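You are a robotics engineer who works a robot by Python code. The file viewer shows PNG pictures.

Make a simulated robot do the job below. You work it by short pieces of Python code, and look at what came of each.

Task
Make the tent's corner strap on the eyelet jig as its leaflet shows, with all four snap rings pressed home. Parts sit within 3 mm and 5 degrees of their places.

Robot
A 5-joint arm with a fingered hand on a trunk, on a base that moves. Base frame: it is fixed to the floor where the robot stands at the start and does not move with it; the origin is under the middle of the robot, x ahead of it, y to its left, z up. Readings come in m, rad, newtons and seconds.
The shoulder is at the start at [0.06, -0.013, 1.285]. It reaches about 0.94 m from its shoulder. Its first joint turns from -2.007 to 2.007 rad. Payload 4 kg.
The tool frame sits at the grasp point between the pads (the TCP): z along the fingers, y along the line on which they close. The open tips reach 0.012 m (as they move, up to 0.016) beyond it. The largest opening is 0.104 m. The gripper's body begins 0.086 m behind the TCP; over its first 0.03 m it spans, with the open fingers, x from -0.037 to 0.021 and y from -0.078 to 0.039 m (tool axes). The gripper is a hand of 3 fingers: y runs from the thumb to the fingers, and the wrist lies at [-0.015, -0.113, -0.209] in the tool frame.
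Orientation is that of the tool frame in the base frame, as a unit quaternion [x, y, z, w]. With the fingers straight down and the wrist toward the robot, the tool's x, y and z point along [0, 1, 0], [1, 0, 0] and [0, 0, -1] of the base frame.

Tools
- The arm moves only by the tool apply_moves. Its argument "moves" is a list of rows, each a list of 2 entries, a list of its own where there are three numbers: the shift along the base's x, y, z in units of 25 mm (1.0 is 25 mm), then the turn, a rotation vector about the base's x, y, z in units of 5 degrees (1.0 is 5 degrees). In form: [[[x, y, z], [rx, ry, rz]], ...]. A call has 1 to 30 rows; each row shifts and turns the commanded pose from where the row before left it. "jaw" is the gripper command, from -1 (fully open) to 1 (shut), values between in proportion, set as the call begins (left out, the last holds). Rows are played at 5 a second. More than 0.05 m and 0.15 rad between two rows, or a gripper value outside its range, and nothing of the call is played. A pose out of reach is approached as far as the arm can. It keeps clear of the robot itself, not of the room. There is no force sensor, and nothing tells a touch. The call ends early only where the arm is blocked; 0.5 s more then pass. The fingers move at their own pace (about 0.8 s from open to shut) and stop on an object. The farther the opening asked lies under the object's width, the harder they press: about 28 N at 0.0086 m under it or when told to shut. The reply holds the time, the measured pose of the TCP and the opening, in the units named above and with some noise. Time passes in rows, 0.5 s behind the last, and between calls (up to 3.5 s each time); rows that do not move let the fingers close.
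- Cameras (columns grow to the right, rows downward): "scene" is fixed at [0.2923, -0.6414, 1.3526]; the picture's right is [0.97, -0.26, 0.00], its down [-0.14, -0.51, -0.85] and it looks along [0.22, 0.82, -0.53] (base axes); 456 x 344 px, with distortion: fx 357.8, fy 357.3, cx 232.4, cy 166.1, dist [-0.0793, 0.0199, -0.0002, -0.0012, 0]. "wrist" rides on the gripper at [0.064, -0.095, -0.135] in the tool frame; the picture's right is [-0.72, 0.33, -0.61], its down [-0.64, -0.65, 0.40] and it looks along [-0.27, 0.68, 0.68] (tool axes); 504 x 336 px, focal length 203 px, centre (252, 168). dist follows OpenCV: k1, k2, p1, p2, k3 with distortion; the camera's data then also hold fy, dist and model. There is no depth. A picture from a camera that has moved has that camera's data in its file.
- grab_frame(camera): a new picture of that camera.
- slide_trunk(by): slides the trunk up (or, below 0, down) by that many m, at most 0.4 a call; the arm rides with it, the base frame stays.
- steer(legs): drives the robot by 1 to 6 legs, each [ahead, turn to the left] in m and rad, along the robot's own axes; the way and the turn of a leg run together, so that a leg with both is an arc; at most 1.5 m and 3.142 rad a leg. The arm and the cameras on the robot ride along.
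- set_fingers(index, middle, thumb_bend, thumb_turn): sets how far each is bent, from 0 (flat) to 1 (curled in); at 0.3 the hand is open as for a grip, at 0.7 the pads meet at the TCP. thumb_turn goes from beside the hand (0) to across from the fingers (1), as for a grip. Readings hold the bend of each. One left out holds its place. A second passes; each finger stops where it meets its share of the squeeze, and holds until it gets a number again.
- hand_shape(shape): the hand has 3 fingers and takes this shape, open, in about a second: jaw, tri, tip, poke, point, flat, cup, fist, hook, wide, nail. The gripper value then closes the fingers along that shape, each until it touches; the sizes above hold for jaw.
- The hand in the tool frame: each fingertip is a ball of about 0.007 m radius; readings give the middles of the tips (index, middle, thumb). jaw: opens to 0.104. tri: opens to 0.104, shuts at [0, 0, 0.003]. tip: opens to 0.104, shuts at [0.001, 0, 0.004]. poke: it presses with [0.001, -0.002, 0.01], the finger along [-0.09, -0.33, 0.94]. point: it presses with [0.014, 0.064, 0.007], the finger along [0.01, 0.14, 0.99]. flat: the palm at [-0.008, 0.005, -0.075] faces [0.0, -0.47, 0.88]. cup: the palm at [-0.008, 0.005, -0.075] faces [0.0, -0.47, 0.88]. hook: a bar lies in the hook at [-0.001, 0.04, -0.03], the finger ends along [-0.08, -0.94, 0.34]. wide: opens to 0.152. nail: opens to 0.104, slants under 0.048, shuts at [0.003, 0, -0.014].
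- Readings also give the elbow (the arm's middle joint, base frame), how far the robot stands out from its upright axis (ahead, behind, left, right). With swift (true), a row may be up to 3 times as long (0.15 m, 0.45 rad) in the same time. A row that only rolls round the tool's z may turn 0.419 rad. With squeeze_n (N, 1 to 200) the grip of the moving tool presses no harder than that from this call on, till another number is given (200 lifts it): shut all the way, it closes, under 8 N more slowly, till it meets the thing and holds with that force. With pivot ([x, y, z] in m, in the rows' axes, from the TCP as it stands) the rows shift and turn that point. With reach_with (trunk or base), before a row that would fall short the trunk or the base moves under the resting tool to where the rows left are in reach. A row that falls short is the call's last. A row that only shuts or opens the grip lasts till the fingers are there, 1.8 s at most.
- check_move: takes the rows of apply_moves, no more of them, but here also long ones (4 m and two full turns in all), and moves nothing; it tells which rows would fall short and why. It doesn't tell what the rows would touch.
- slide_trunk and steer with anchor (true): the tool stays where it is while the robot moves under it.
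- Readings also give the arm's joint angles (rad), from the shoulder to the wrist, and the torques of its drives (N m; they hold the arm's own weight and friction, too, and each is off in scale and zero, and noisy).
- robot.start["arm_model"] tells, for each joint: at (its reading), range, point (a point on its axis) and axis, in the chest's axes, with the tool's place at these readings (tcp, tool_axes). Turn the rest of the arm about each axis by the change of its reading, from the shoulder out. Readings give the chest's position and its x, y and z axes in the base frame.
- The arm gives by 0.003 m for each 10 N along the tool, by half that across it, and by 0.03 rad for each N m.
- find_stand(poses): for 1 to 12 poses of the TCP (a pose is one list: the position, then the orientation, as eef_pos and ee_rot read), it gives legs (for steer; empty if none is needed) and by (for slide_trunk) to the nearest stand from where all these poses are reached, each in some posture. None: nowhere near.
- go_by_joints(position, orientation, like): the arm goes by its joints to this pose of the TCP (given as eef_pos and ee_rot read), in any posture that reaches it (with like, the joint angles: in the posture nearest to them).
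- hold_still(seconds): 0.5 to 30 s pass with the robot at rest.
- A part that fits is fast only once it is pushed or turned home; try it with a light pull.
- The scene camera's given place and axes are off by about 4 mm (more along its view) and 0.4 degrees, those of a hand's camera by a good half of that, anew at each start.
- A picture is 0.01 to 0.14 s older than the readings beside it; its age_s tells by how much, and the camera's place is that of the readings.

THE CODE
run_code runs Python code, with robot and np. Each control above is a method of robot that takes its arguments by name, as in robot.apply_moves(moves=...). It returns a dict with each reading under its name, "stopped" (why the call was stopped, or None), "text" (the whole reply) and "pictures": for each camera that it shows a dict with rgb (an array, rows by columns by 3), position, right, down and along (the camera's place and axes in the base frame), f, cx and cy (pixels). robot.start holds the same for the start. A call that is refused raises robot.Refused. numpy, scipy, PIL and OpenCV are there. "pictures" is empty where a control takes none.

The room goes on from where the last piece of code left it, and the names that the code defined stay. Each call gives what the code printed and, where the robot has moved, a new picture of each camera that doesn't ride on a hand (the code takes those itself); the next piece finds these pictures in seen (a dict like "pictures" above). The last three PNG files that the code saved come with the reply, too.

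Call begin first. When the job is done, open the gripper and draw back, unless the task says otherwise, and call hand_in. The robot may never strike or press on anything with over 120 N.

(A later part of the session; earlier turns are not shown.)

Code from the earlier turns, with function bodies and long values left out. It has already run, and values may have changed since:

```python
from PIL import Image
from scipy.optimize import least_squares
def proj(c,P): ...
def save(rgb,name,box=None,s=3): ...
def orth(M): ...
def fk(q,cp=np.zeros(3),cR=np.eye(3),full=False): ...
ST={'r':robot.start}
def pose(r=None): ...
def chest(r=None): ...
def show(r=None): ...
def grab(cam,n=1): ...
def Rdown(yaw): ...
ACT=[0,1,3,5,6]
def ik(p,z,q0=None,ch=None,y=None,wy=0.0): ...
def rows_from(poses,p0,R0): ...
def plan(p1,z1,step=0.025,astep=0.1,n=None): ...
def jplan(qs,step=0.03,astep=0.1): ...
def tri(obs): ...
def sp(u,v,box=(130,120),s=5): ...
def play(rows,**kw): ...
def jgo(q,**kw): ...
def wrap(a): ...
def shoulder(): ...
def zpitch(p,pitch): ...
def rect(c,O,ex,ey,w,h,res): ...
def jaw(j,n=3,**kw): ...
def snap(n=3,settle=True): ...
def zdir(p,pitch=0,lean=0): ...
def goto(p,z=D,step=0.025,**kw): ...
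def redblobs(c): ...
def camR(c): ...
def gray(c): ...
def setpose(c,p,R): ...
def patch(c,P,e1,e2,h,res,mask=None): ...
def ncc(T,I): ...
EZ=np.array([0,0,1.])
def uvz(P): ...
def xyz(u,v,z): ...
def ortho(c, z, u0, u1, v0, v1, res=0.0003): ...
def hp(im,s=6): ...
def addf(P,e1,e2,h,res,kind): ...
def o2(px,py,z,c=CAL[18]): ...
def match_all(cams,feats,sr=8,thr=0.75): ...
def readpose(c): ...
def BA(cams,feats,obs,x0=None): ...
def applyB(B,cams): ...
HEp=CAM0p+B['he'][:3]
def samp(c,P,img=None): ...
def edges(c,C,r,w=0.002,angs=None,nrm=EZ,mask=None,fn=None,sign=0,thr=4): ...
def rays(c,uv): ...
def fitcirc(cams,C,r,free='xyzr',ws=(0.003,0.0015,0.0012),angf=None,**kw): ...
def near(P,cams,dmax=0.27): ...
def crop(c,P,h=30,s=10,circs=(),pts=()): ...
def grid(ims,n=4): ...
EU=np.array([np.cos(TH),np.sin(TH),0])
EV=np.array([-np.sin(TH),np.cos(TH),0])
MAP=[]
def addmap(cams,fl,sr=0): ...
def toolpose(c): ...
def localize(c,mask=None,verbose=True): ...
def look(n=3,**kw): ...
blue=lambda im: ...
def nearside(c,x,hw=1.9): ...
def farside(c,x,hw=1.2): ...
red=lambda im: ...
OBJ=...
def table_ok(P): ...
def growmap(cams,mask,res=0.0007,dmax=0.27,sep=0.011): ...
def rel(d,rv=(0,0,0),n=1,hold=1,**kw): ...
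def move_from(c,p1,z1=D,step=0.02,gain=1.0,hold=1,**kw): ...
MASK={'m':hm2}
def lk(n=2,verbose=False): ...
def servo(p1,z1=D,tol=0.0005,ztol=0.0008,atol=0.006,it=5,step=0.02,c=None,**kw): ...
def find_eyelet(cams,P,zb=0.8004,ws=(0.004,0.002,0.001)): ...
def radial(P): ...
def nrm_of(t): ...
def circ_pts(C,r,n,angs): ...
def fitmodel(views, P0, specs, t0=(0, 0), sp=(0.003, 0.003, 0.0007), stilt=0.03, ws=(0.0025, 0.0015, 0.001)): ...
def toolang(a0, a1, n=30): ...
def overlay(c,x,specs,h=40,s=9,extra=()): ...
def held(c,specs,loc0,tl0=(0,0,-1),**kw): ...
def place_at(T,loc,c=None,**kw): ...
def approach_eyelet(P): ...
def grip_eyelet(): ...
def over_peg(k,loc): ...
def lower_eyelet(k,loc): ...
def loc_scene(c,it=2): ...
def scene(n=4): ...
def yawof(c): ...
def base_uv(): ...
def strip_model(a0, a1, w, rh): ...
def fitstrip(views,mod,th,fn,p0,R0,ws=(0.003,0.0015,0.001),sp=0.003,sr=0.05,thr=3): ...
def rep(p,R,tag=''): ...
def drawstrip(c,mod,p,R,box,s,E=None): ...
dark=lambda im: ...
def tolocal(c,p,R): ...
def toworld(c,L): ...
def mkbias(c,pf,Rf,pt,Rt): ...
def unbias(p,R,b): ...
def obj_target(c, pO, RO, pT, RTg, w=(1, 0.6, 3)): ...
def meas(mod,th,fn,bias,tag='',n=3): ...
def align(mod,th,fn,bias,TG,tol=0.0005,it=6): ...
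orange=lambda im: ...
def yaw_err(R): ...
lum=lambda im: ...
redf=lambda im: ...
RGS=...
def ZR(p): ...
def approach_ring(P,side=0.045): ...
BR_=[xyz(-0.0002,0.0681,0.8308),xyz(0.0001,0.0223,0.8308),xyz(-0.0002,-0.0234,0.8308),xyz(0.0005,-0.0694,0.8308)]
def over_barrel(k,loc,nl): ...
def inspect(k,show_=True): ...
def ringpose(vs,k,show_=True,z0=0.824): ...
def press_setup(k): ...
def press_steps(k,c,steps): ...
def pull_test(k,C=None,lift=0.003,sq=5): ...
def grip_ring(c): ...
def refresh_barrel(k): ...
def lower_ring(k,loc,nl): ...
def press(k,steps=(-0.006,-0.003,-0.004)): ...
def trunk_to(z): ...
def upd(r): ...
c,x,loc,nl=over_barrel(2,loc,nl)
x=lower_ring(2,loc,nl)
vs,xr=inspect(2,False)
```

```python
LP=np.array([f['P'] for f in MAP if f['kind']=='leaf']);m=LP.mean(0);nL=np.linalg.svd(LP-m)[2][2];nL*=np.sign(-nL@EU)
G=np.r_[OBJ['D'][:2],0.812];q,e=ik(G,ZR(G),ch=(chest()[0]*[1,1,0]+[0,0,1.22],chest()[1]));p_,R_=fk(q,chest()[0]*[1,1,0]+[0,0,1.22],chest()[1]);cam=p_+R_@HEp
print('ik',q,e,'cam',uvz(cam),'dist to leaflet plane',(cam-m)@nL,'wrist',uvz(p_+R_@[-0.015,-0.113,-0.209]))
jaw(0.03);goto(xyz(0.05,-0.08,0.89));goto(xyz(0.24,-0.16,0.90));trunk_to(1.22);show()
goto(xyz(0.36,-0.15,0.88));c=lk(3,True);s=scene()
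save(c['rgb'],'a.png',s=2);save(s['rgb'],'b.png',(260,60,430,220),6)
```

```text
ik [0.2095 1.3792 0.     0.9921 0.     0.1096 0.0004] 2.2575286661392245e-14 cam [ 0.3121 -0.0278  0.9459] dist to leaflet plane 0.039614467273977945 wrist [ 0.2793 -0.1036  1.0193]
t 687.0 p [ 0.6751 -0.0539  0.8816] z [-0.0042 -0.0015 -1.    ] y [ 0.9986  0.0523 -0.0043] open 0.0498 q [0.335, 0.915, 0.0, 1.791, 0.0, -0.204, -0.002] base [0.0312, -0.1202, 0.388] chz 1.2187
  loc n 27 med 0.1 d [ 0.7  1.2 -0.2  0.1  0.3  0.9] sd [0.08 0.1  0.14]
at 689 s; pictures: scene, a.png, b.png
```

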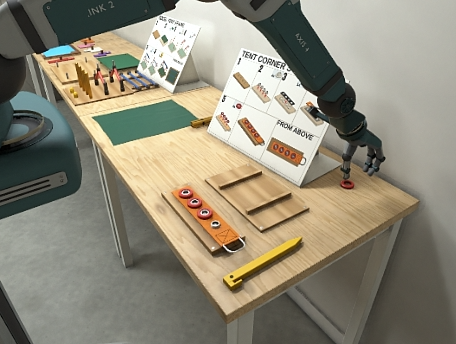

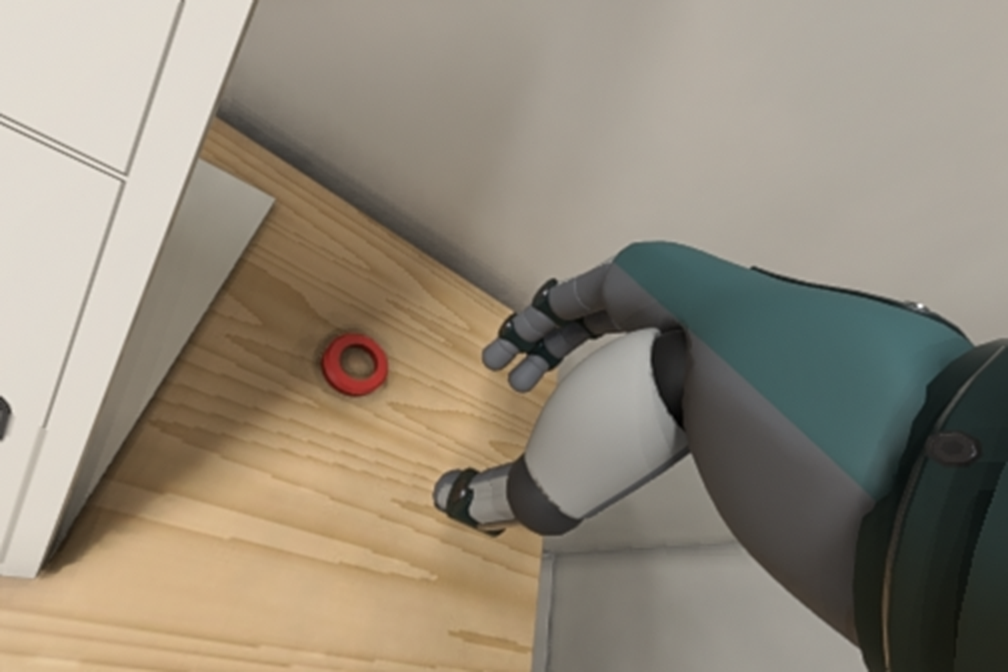

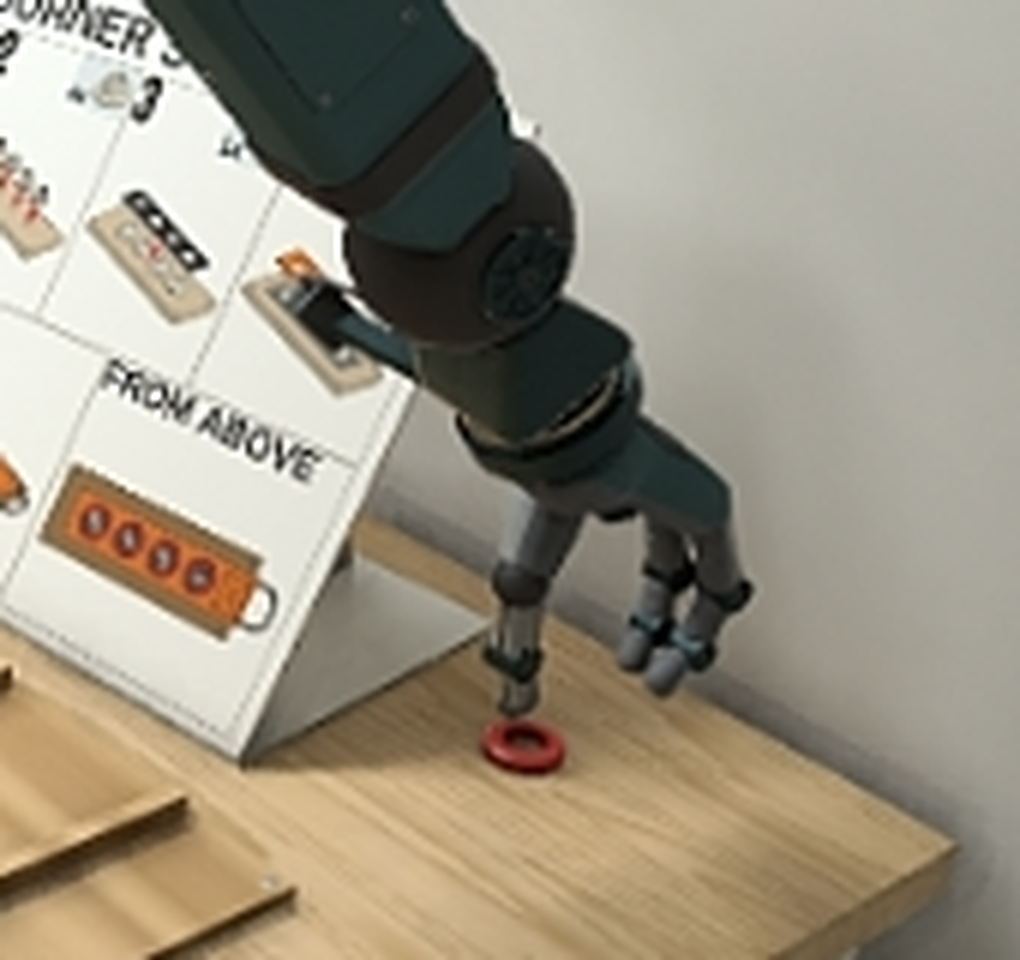

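```python
growmap([c],MASK['m'])
c,x=approach_ring(OBJ['D'])
loc0,loc,nl=grip_ring(c)
```

```text
map 335
 found [-0.9 -0.2 -0. ] ([40, 40, 40], 0.14)
 servo it 2 err [0.34 0.5  0.28] ang 0.0026 n 5 sd [0.09 0.11 0.21]
 servo it 2 err [-0.52 -0.43  0.95] ang 0.0014 n 3 sd [0.15 0.21 0.51]
 in tool [-0.3 -0.1 11.7] ([28, 18, 22], 0.15) [ 0.4 -0.2  0. ] 0.8120517089729078 [ 0.0164  0.0027 -0.9999] [[0.0095, 0.0323, 0.0035], [-0.0093, 0.0324, 0.0043], [-0.0001, -0.0344, 0.0031]]
z 0.8120635995305355 [-0.15, -22.89, -0.23, -5.88, -0.02, -0.6, 0.07]
0.0283 [[0.0096, 0.0197, 0.0038], [-0.0088, 0.0203, 0.0048], [0.0005, -0.0247, 0.0024]]
 held [-0.53 -1.07 11.82] [ 0.004 -0.002 -1.   ] ([28, 18, 22], 0.17)
 held [-0.57 -1.49 11.85] [ 0.044 -0.027 -0.999] ([28, 18, 22], 0.13)
opening 0.0274 [[0.0096, 0.0197, 0.0038], [-0.0088, 0.0203, 0.0048], [0.0, -0.0243, 0.0036]]
at 702 s; pictures: scene, a.png, b.png
```

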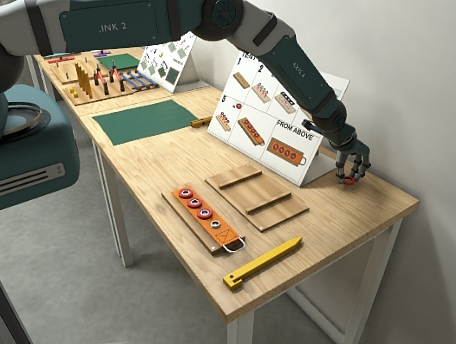

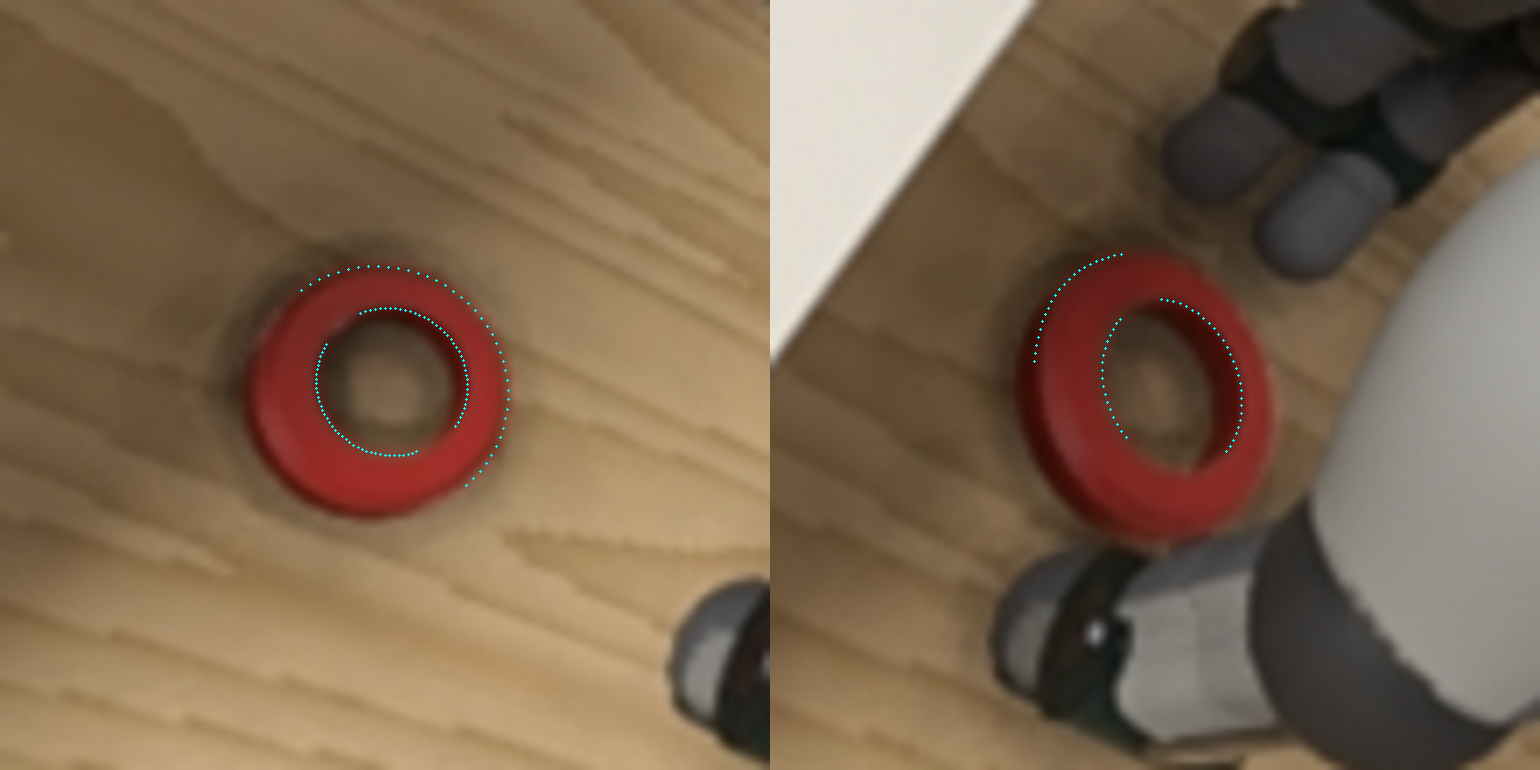

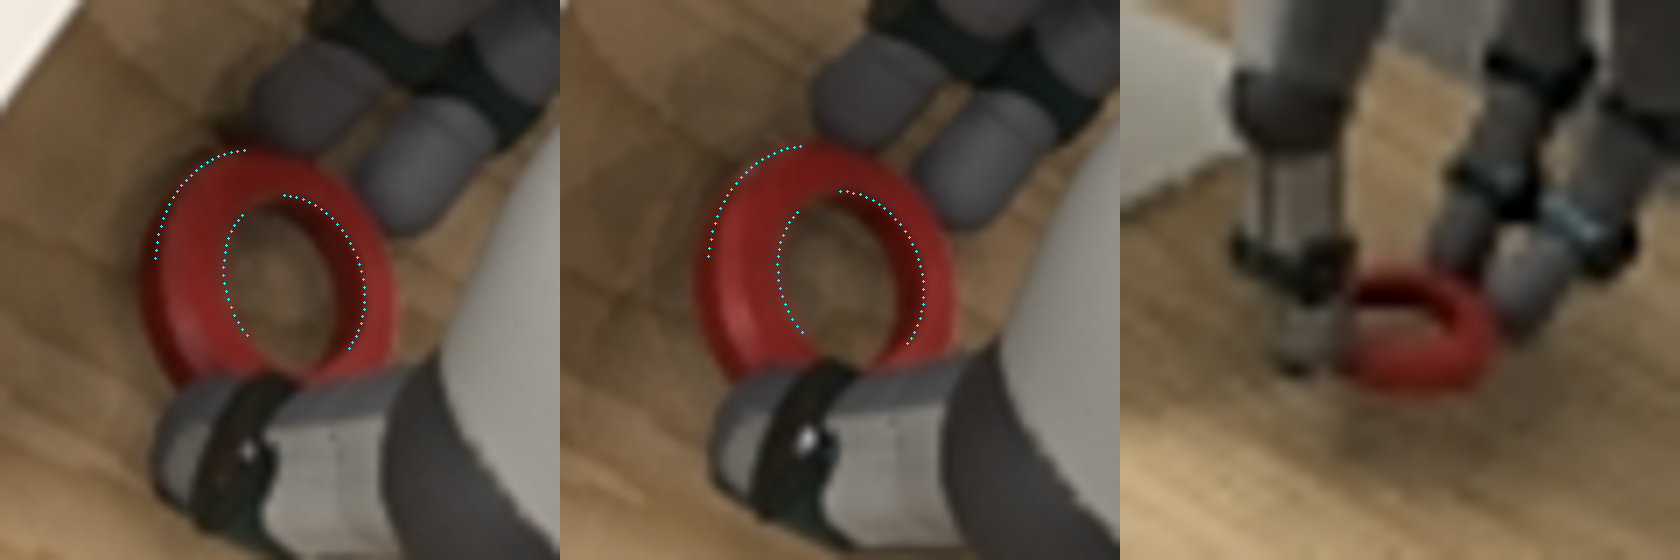

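```python
p=xyz(0.29,-0.15,0.85);goto(p,ZR(p),step=0.015);upd(robot.slide_trunk(by=0.10));show()
p=xyz(0.1,-0.12,0.89);goto(p,ZR(p),step=0.015)
refresh_barrel(3)
c,x,loc,nl=over_barrel(3,loc,nl)
assert np.hypot(*(x[:2]-BR_[3][:2]))<0.001
x=lower_ring(3,loc,nl)
assert np.hypot(*(x[:2]-BR_[3][:2]))<0.0017
show();press(3)
```

```text
t 706.1 p [ 0.7198 -0.0343  0.949 ] z [ 0.0099 -0.001  -0.9999] y [0.9967 0.0806 0.0098] open 0.0276 q [0.307, 1.096, 0.0, 1.553, 0.0, -0.166, -0.002] base [0.0313, -0.1202, 0.388] chz 1.3314
barrel 3 [  0.57 -70.2  830.8 ] (48, 0.251)
 held [-1.82 -0.24 11.83] [ 0.065 -0.062 -0.996] ([12, 9, 9], 0.24)
 servo it 5 err [ 0.3   0.37 -1.86] ang 0.0034 n 15 sd [0.05 0.07 0.15]
 held [-2.05  1.77 11.79] [ 0.06  -0.054 -0.997] ([12, 1, 6], 0.28)
rel barrel [ 1.7  -0.37  5.44] tilt [-4.2  2.9]
Traceback (most recent call last):
  File "code79", line 6, in <module>
    assert np.hypot(*(x[:2]-BR_[3][:2]))<0.001
           ^^^^^^^^^^^^^^^^^^^^^^^^^^^^^^^^^^^
AssertionError
at 720 s; pictures: scene
```

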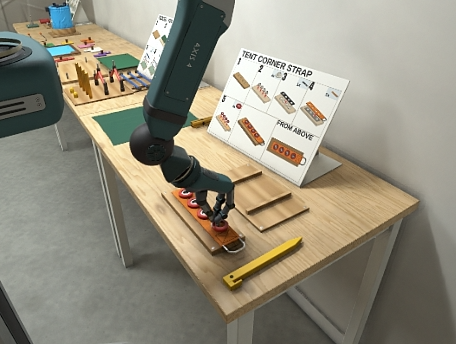

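```python
c=lk(3);s=scene();print(ST['r']['opening'],ST['r']['fingertips'],uvz(c['tp']),ST['r']['joint torques'])
Image.fromarray(grid([crop(c,c['tp']-[0,0,0.008],50,9,[(BR_[3],0.0066)]),crop(s,c['tp']-[0,0,0.008],25,18)],2)).save('a.png')
```

```text
0.0 [[0.0073, 0.0033, 0.0036], [-0.009, 0.0025, 0.0034], [0.0002, -0.0061, 0.0021]] [ 0.0006 -0.0687  0.848 ] [0.61, -9.05, -0.23, -0.74, -0.02, 0.99, -0.15]
at 720 s; pictures: scene, a.png
```

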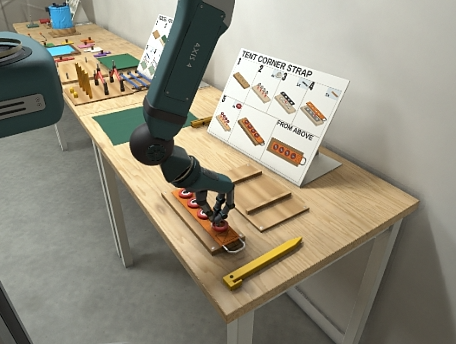

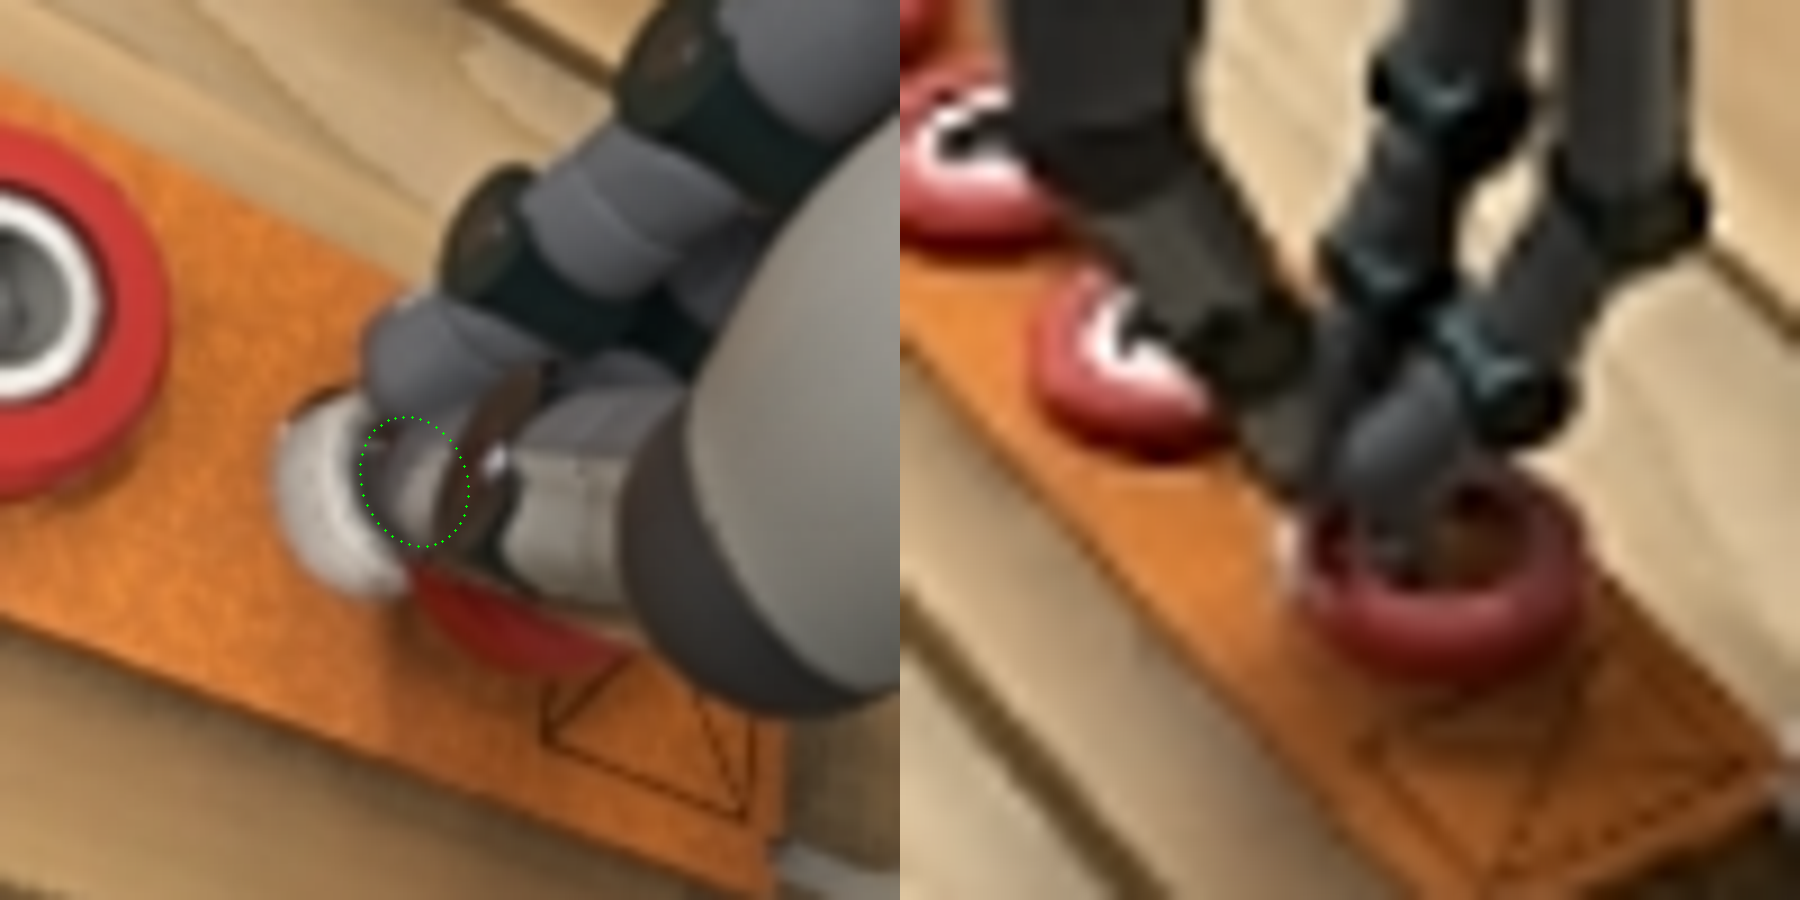

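```python
for d in(0.004,0.004,0.01,0.02): upd(robot.slide_trunk(by=d))
jaw(0.03)
s=scene();vs=[]
for du,dv,z in((0.0,-0.14,0.885),(0.05,-0.15,0.885),(-0.03,-0.10,0.885)):
    goto(xyz(du,dv,z));vs.append(lk(3))
goto(xyz(0.02,0.0,0.92));s=scene()
T=xyz(0,-0.085,0.83)
Image.fromarray(grid([crop(c,T,50,6) for c in vs]+[crop(s,T,25,12)],2)).save('a.png')
```

```text
at 732 s; pictures: scene, a.png
```

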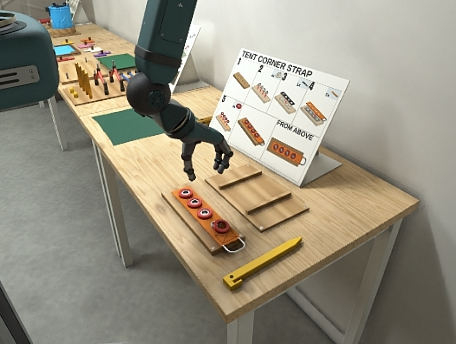

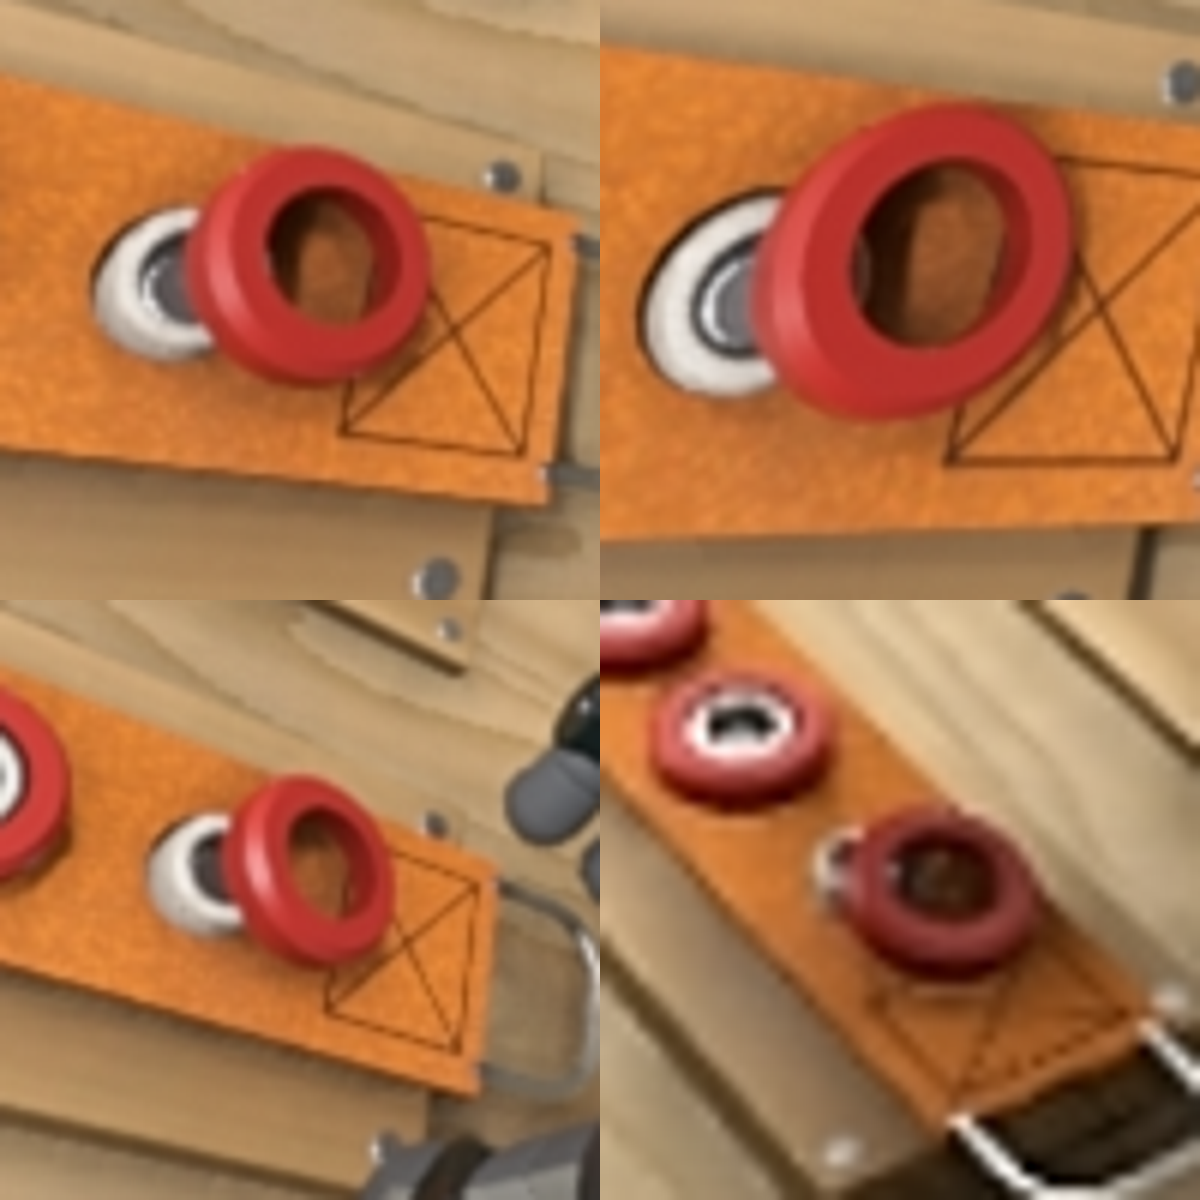

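```python
n0=-0.3*EV+0.1*EU
P0=xyz(0.006,-0.087,0.828)
sp_=[(0.0076,0.0109,lambda c,x:farside(c,x,1.0),dict(fn=lum,sign=1)),(0.0076,0.0104,lambda c,x:nearside(c,x,1.2),dict(fn=redf,sign=1)),(0.0056,0.018,lambda c,x:farside(c,x,1.5),dict(fn=redf,sign=-1)),(0.0018,0.018,lambda c,x:nearside(c,x,1.2),dict(fn=redf,sign=-1))]
Pc,_=tri([(vs[0],*(np.round(proj(vs[0],T)[0])-50+np.array([333,255])/6-.5)),(vs[2],*(np.round(proj(vs[2],T)[0])-50+np.array([327,863-600])/6-.5)),(s,*(np.round(proj(s,T)[0])-25+np.array([948-600,876-600])/12-.5))]);print(uvz(Pc),_)
x,st_=fitmodel(vs,Pc-0.0076*nrm_of(n0[:2]),sp_,t0=n0[:2],sp=(0.01,0.01,0.01),stilt=0.3,ws=(0.003,0.002,0.0015,0.001))
nR=nrm_of(x[3:]);print(uvz(x[:3])*1000,'normal uv',nR@EU,nR@EV,np.degrees(np.arccos(nR[2])),st_)
Image.fromarray(grid([overlay(c,x,sp_,40,7) for c in vs]+[overlay(s,x,sp_,20,14)],2)).save('a.png');XR=x.copy()
```

```text
[ 0.0066 -0.0863  0.8342] [array([-0.2, -0.4]), array([ 0.4, -0.2]), array([-0.2,  0.2])]
[  5.6112 -84.724  827.3184] normal uv 0.05655013493451595 -0.22917061925522467 13.653211018690584 ([40, 40, 40, 40, 40, 40, 40, 40, 40, 40, 40, 40], 0.21)
at 732 s; pictures: a.png
```

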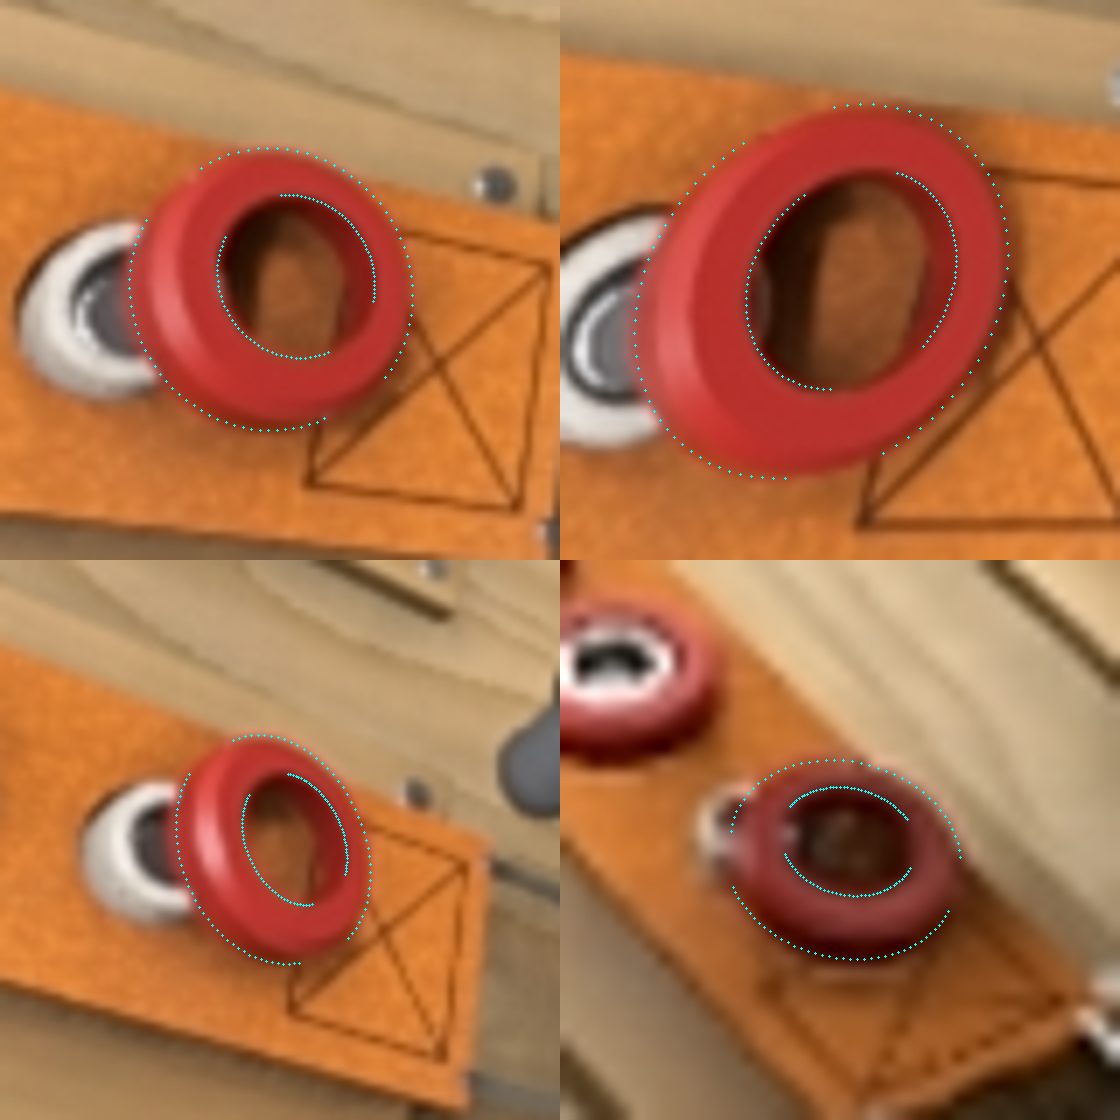

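```python
Cm=XR[:3]+0.004*nR
G=Cm-0.0008*radial(Cm);G[2]=0
goto(G+[0,0,0.875]);c=servo(G+[0,0,0.85],tol=0.001,ztol=0.002,it=2)
c=servo(G+[0,0,0.838],c=c,tol=0.0006,ztol=0.001,step=0.006,it=3)
upd(robot.slide_trunk(by=float(0.8352-c['tp'][2])));c=lk(3);s=scene()
x,st_=fitmodel([c],XR[:3],RGS,t0=XR[3:],sp=(0.003,0.003,0.0005),stilt=0.03);print(uvz(x[:3])*1000,x[3:],st_,c['tp'][2],c['tR'].T@(Cm-c['tp'])*1000)
Image.fromarray(grid([overlay(c,x,RGS,50,8),crop(s,Cm,25,16)],2)).save('a.png')
```

```text
servo it 2 err [-0.37 -0.54  0.35] ang 0.0032 n 10 sd [0.07 0.09 0.19]
 servo it 3 err [-0.83  0.12  0.28] ang 0.0014 n 10 sd [0.06 0.08 0.19]
[  5.6044 -84.6931 827.5243] [ 0.1491 -0.1938] ([28, 18, 20], 0.14) 0.8353898246366002 [ 0.284  -0.0212  4.1845]
at 741 s; pictures: scene, a.png
```

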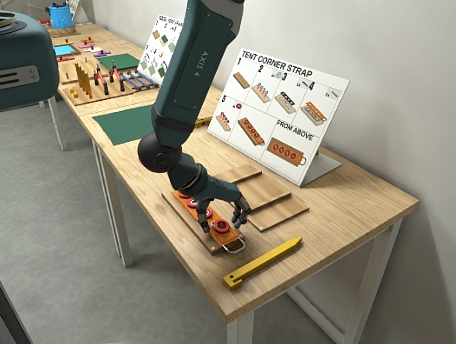

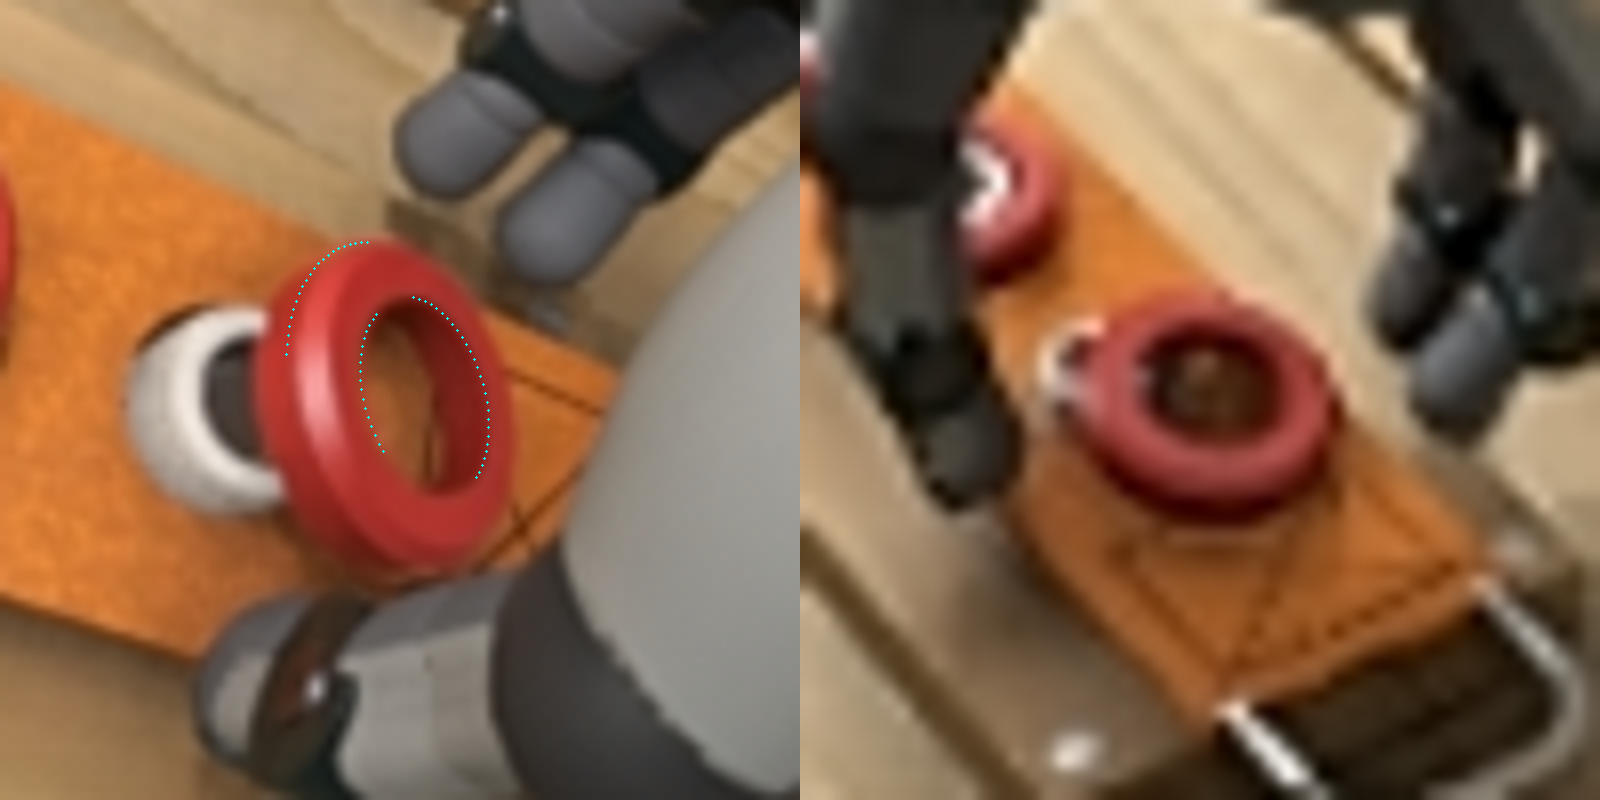

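```python
jaw(0.25,squeeze_n=5);r=jaw(1.0,n=5,squeeze_n=5);print(r['opening'],r['fingertips'])
c1=lk(3);x1,st_=fitmodel([c1],x[:3],RGS,t0=x[3:],sp=(0.003,0.003,0.001),stilt=0.08);print(uvz(x1[:3])*1000,x1[3:],st_)
loc=c1['tR'].T@(x1[:3]-c1['tp']);nl=c1['tR'].T@nrm_of(x1[3:])
assert r['opening']>0.02
upd(robot.slide_trunk(by=0.012));c=lk(3);s=scene();x,loc,nl=held(c,RGS,loc,nl,sp=(0.003,0.003,0.001),stilt=0.08);print(ST['r']['opening'],ST['r']['fingertips'])
Image.fromarray(grid([overlay(c1,x1,RGS,40,7),overlay(c,x,RGS,40,7),overlay(s,x,sp_,20,14)],3)).save('a.png')
```

```text
0.0288 [[0.0082, 0.0221, 0.0042], [-0.0083, 0.0224, 0.004], [-0.0002, -0.0231, 0.0036]]
[  5.8857 -84.2223 828.0712] [ 0.1488 -0.2275] ([28, 18, 19], 0.16)
 held [ 0.97 -0.56  6.9 ] [-0.162  0.111 -0.98 ] ([28, 18, 19], 0.15)
0.0311 [[0.0082, 0.0221, 0.0042], [-0.0084, 0.0207, 0.0036], [0.0006, -0.0246, 0.003]]
at 746 s; pictures: scene, a.png
```

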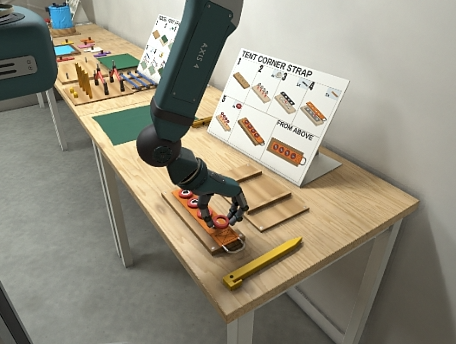

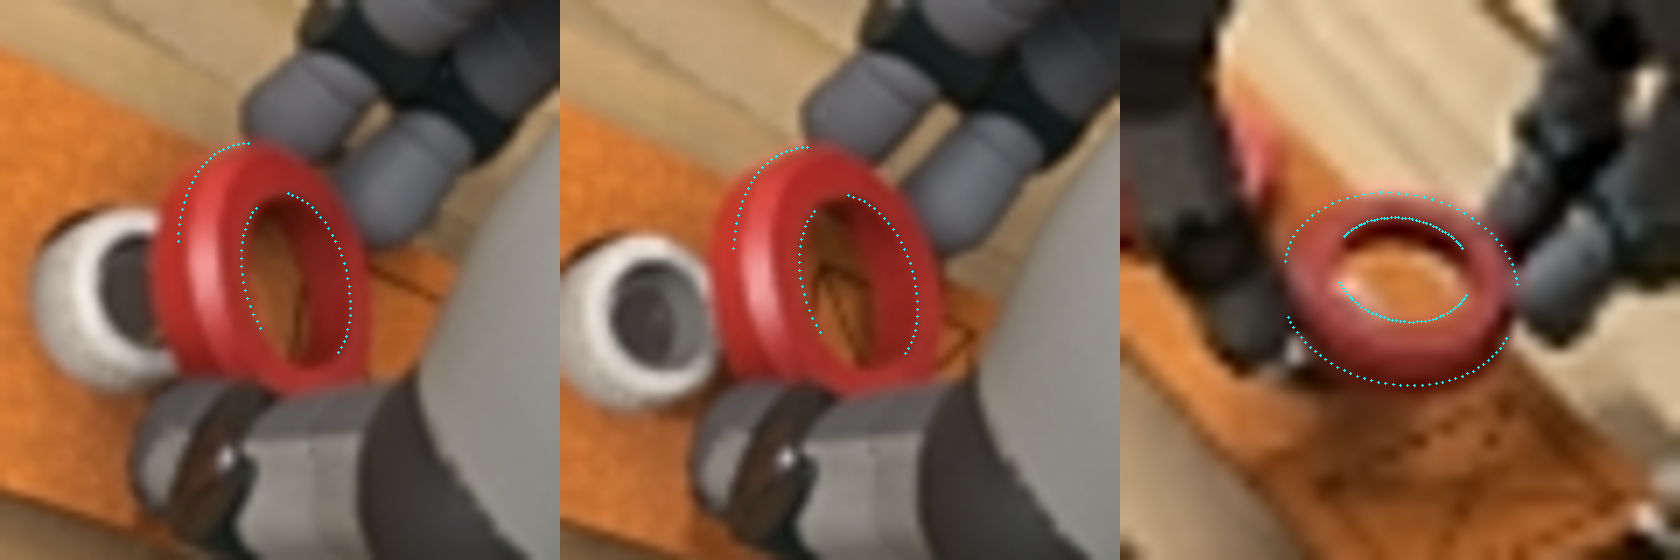

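```python
def ring_target(c,loc,nl,T):
    q0,_=ik(c['tp'],c['tR'][:,2]);dR=c['tR']@fk(q0,*chest())[1].T
    def f(x):
        q=np.zeros(7);q[ACT]=x;p,R=fk(q,*chest());R=dR@R
        return np.r_[(p+R@loc-T)*100,R@nl-EZ]
    s=least_squares(f,q0[ACT]);q=np.zeros(7);q[ACT]=s.x;p,R=fk(q,*chest());return p,(dR@R)[:,2]
sp2=[(0.0076,0.0109,lambda c,x:farside(c,x,1.0) if 'tR' not in c else toolang(55,195,28)(c,x),dict(fn=lum,sign=1)),
     (0.0076,0.0104,lambda c,x:nearside(c,x,1.0) if 'tR' not in c else toolang(-75,15,18)(c,x),dict(fn=redf,sign=1)),
     (0.0045,0.018,lambda c,x:farside(c,x,0.6,) if 'tR' not in c else toolang(-25,45,22)(c,x),dict(fn=redf,sign=-1))]
def held2(loc,nl,tag=''):
    c=lk(3);s=scene(4);n0=c['tR']@nl
    assert ST['r']['opening']>0.02
    x,st_=fitmodel([c,s],c['tp']+c['tR']@loc,sp2,t0=n0[:2]/n0[2],sp=(0.003,0.003,0.001),stilt=0.06)
    loc=c['tR'].T@(x[:3]-c['tp']);nl=c['tR'].T@nrm_of(x[3:])
    print(tag,'rel',np.round((x[:3]-BR_[3])*1000,2),'tilt',np.round(np.degrees(x[3:]),1),'loc',np.round(loc*1000,1),np.round(nl,3),st_,'n',c['n'],ST['r']['joint torques']);return c,s,x,loc,nl
c,s,x,loc,nl=held2(loc,nl)
pt,zt=ring_target(c,loc,nl*[1,0.6,1]/np.linalg.norm(nl*[1,0.6,1]),BR_[3]+[0,0,0.014]);print(uvz(pt),zt)
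move_from(c,pt,zt,step=0.005);c,s,x,loc,nl=held2(loc,nl,'levelled')
Image.fromarray(grid([overlay(c,x,sp2,40,10,extra=[(BR_[3],0.0066)]),overlay(s,x,sp2,25,16)],2)).save('a.png')
```

```text
rel [  9.33 -12.13   9.62] tilt [  4.6 -11.5] loc [ 1.  -0.2  7.2] [-0.201  0.067 -0.977] ([28, 18, 18, 40, 40, 40], 0.22) n 10 [-0.14, -15.27, -0.17, 1.81, -0.03, -0.66, 0.06]
[ 0.0005 -0.0697  0.8521] [ 0.1128 -0.1719 -0.9786]
levelled rel [ 0.43 -1.38 12.6 ] tilt [ 2.5 -0.7] loc [ 1.2 -0.3  7.5] [-0.23   0.077 -0.97 ] ([26, 18, 18, 40, 40, 32], 0.24) n 21 [-0.1, -15.26, -0.26, 2.13, -0.02, -0.67, 0.09]
at 748 s; pictures: scene, a.png
```

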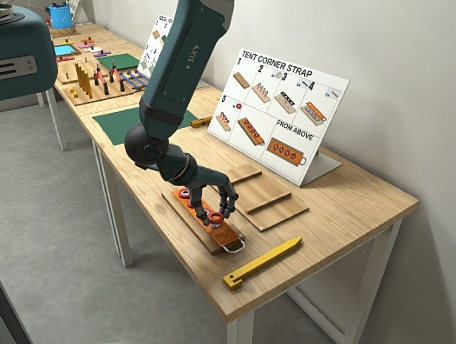

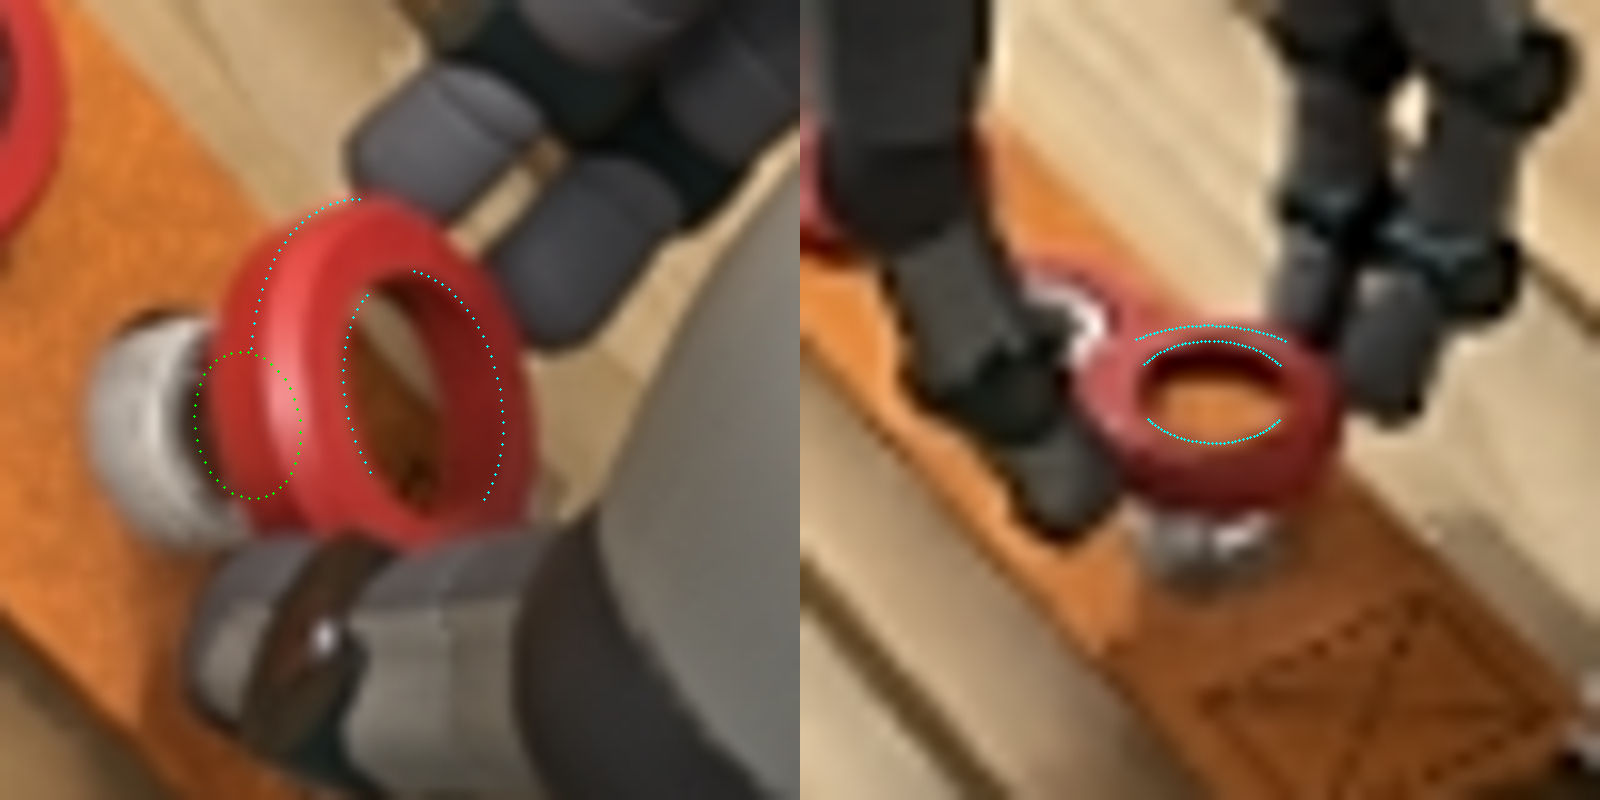

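```python
upd(robot.slide_trunk(by=-0.0095))
for i in range(5):
    c,s,x,loc,nl=held2(loc,nl,'align');d=BR_[3]-x[:3];d[2]=0
    if np.linalg.norm(d)<0.0005 or i==4: break
    rel(0.75*d)
assert np.linalg.norm(d)<0.001
l0=loc.copy();ims=[]
for zb in(-0.001,-0.003,-0.0042):
    zt=c['tp'][2]+(BR_[3][2]+zb-x[2]);upd(robot.slide_trunk(by=float(zt-c['tp'][2])));c,s,x,loc,nl=held2(loc,nl,'down');print(' dz',round((c['tp'][2]-zt)*1000,1))
    ims.append((overlay(c,x,sp2,35,8,extra=[(BR_[3],0.0066)]),crop(s,BR_[3],20,14)))
    if np.linalg.norm(loc-l0)>0.002 or c['tp'][2]-zt>0.0012: break
Image.fromarray(grid([i[0] for i in ims]+[i[1] for i in ims],len(ims))).save('a.png')
```

```text
align rel [ 0.65 -1.    3.69] tilt [ 3.  -0.2] loc [ 1.2 -0.   6.9] [-0.224  0.086 -0.971] ([28, 18, 20, 40, 40, 38], 0.24) n 18 [-0.1, -14.98, -0.28, 2.21, 0.01, -0.7, 0.08]
align rel [0.24 0.04 3.11] tilt [ 2.1 -1.5] loc [1.1 0.1 7.3] [-0.235  0.064 -0.97 ] ([28, 18, 20, 40, 40, 32], 0.21) n 17 [-0.06, -14.96, -0.29, 2.17, -0.02, -0.69, 0.08]
down rel [-0.18 -0.13  0.25] tilt [ 3.9 -0.4] loc [ 1.1 -0.2  6.9] [-0.23   0.099 -0.968] ([28, 18, 21, 40, 40, 40], 0.22) n 17 [-0.11, -14.92, -0.21, 2.2, -0.02, -0.7, 0.08]
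 dz 0.9
down rel [-0.26 -0.17 -2.58] tilt [ 4.2 -0.5] loc [ 1.  -0.4  6.7] [-0.234  0.105 -0.967] ([28, 18, 19, 40, 40, 40], 0.22) n 18 [-0.1, -14.35, -0.19, 2.24, -0.01, -0.49, 0.07]
 dz 0.3
down rel [-0.51  0.47 -2.97] tilt [ 3.8 -0.7] loc [ 1.4 -0.8  6.5] [-0.232  0.1   -0.968] ([28, 18, 21, 40, 40, 40], 0.23) n 17 [-0.38, -13.13, -0.21, 2.36, -0.01, -0.02, 0.05]
 dz 1.1
at 754 s; pictures: scene, a.png
```

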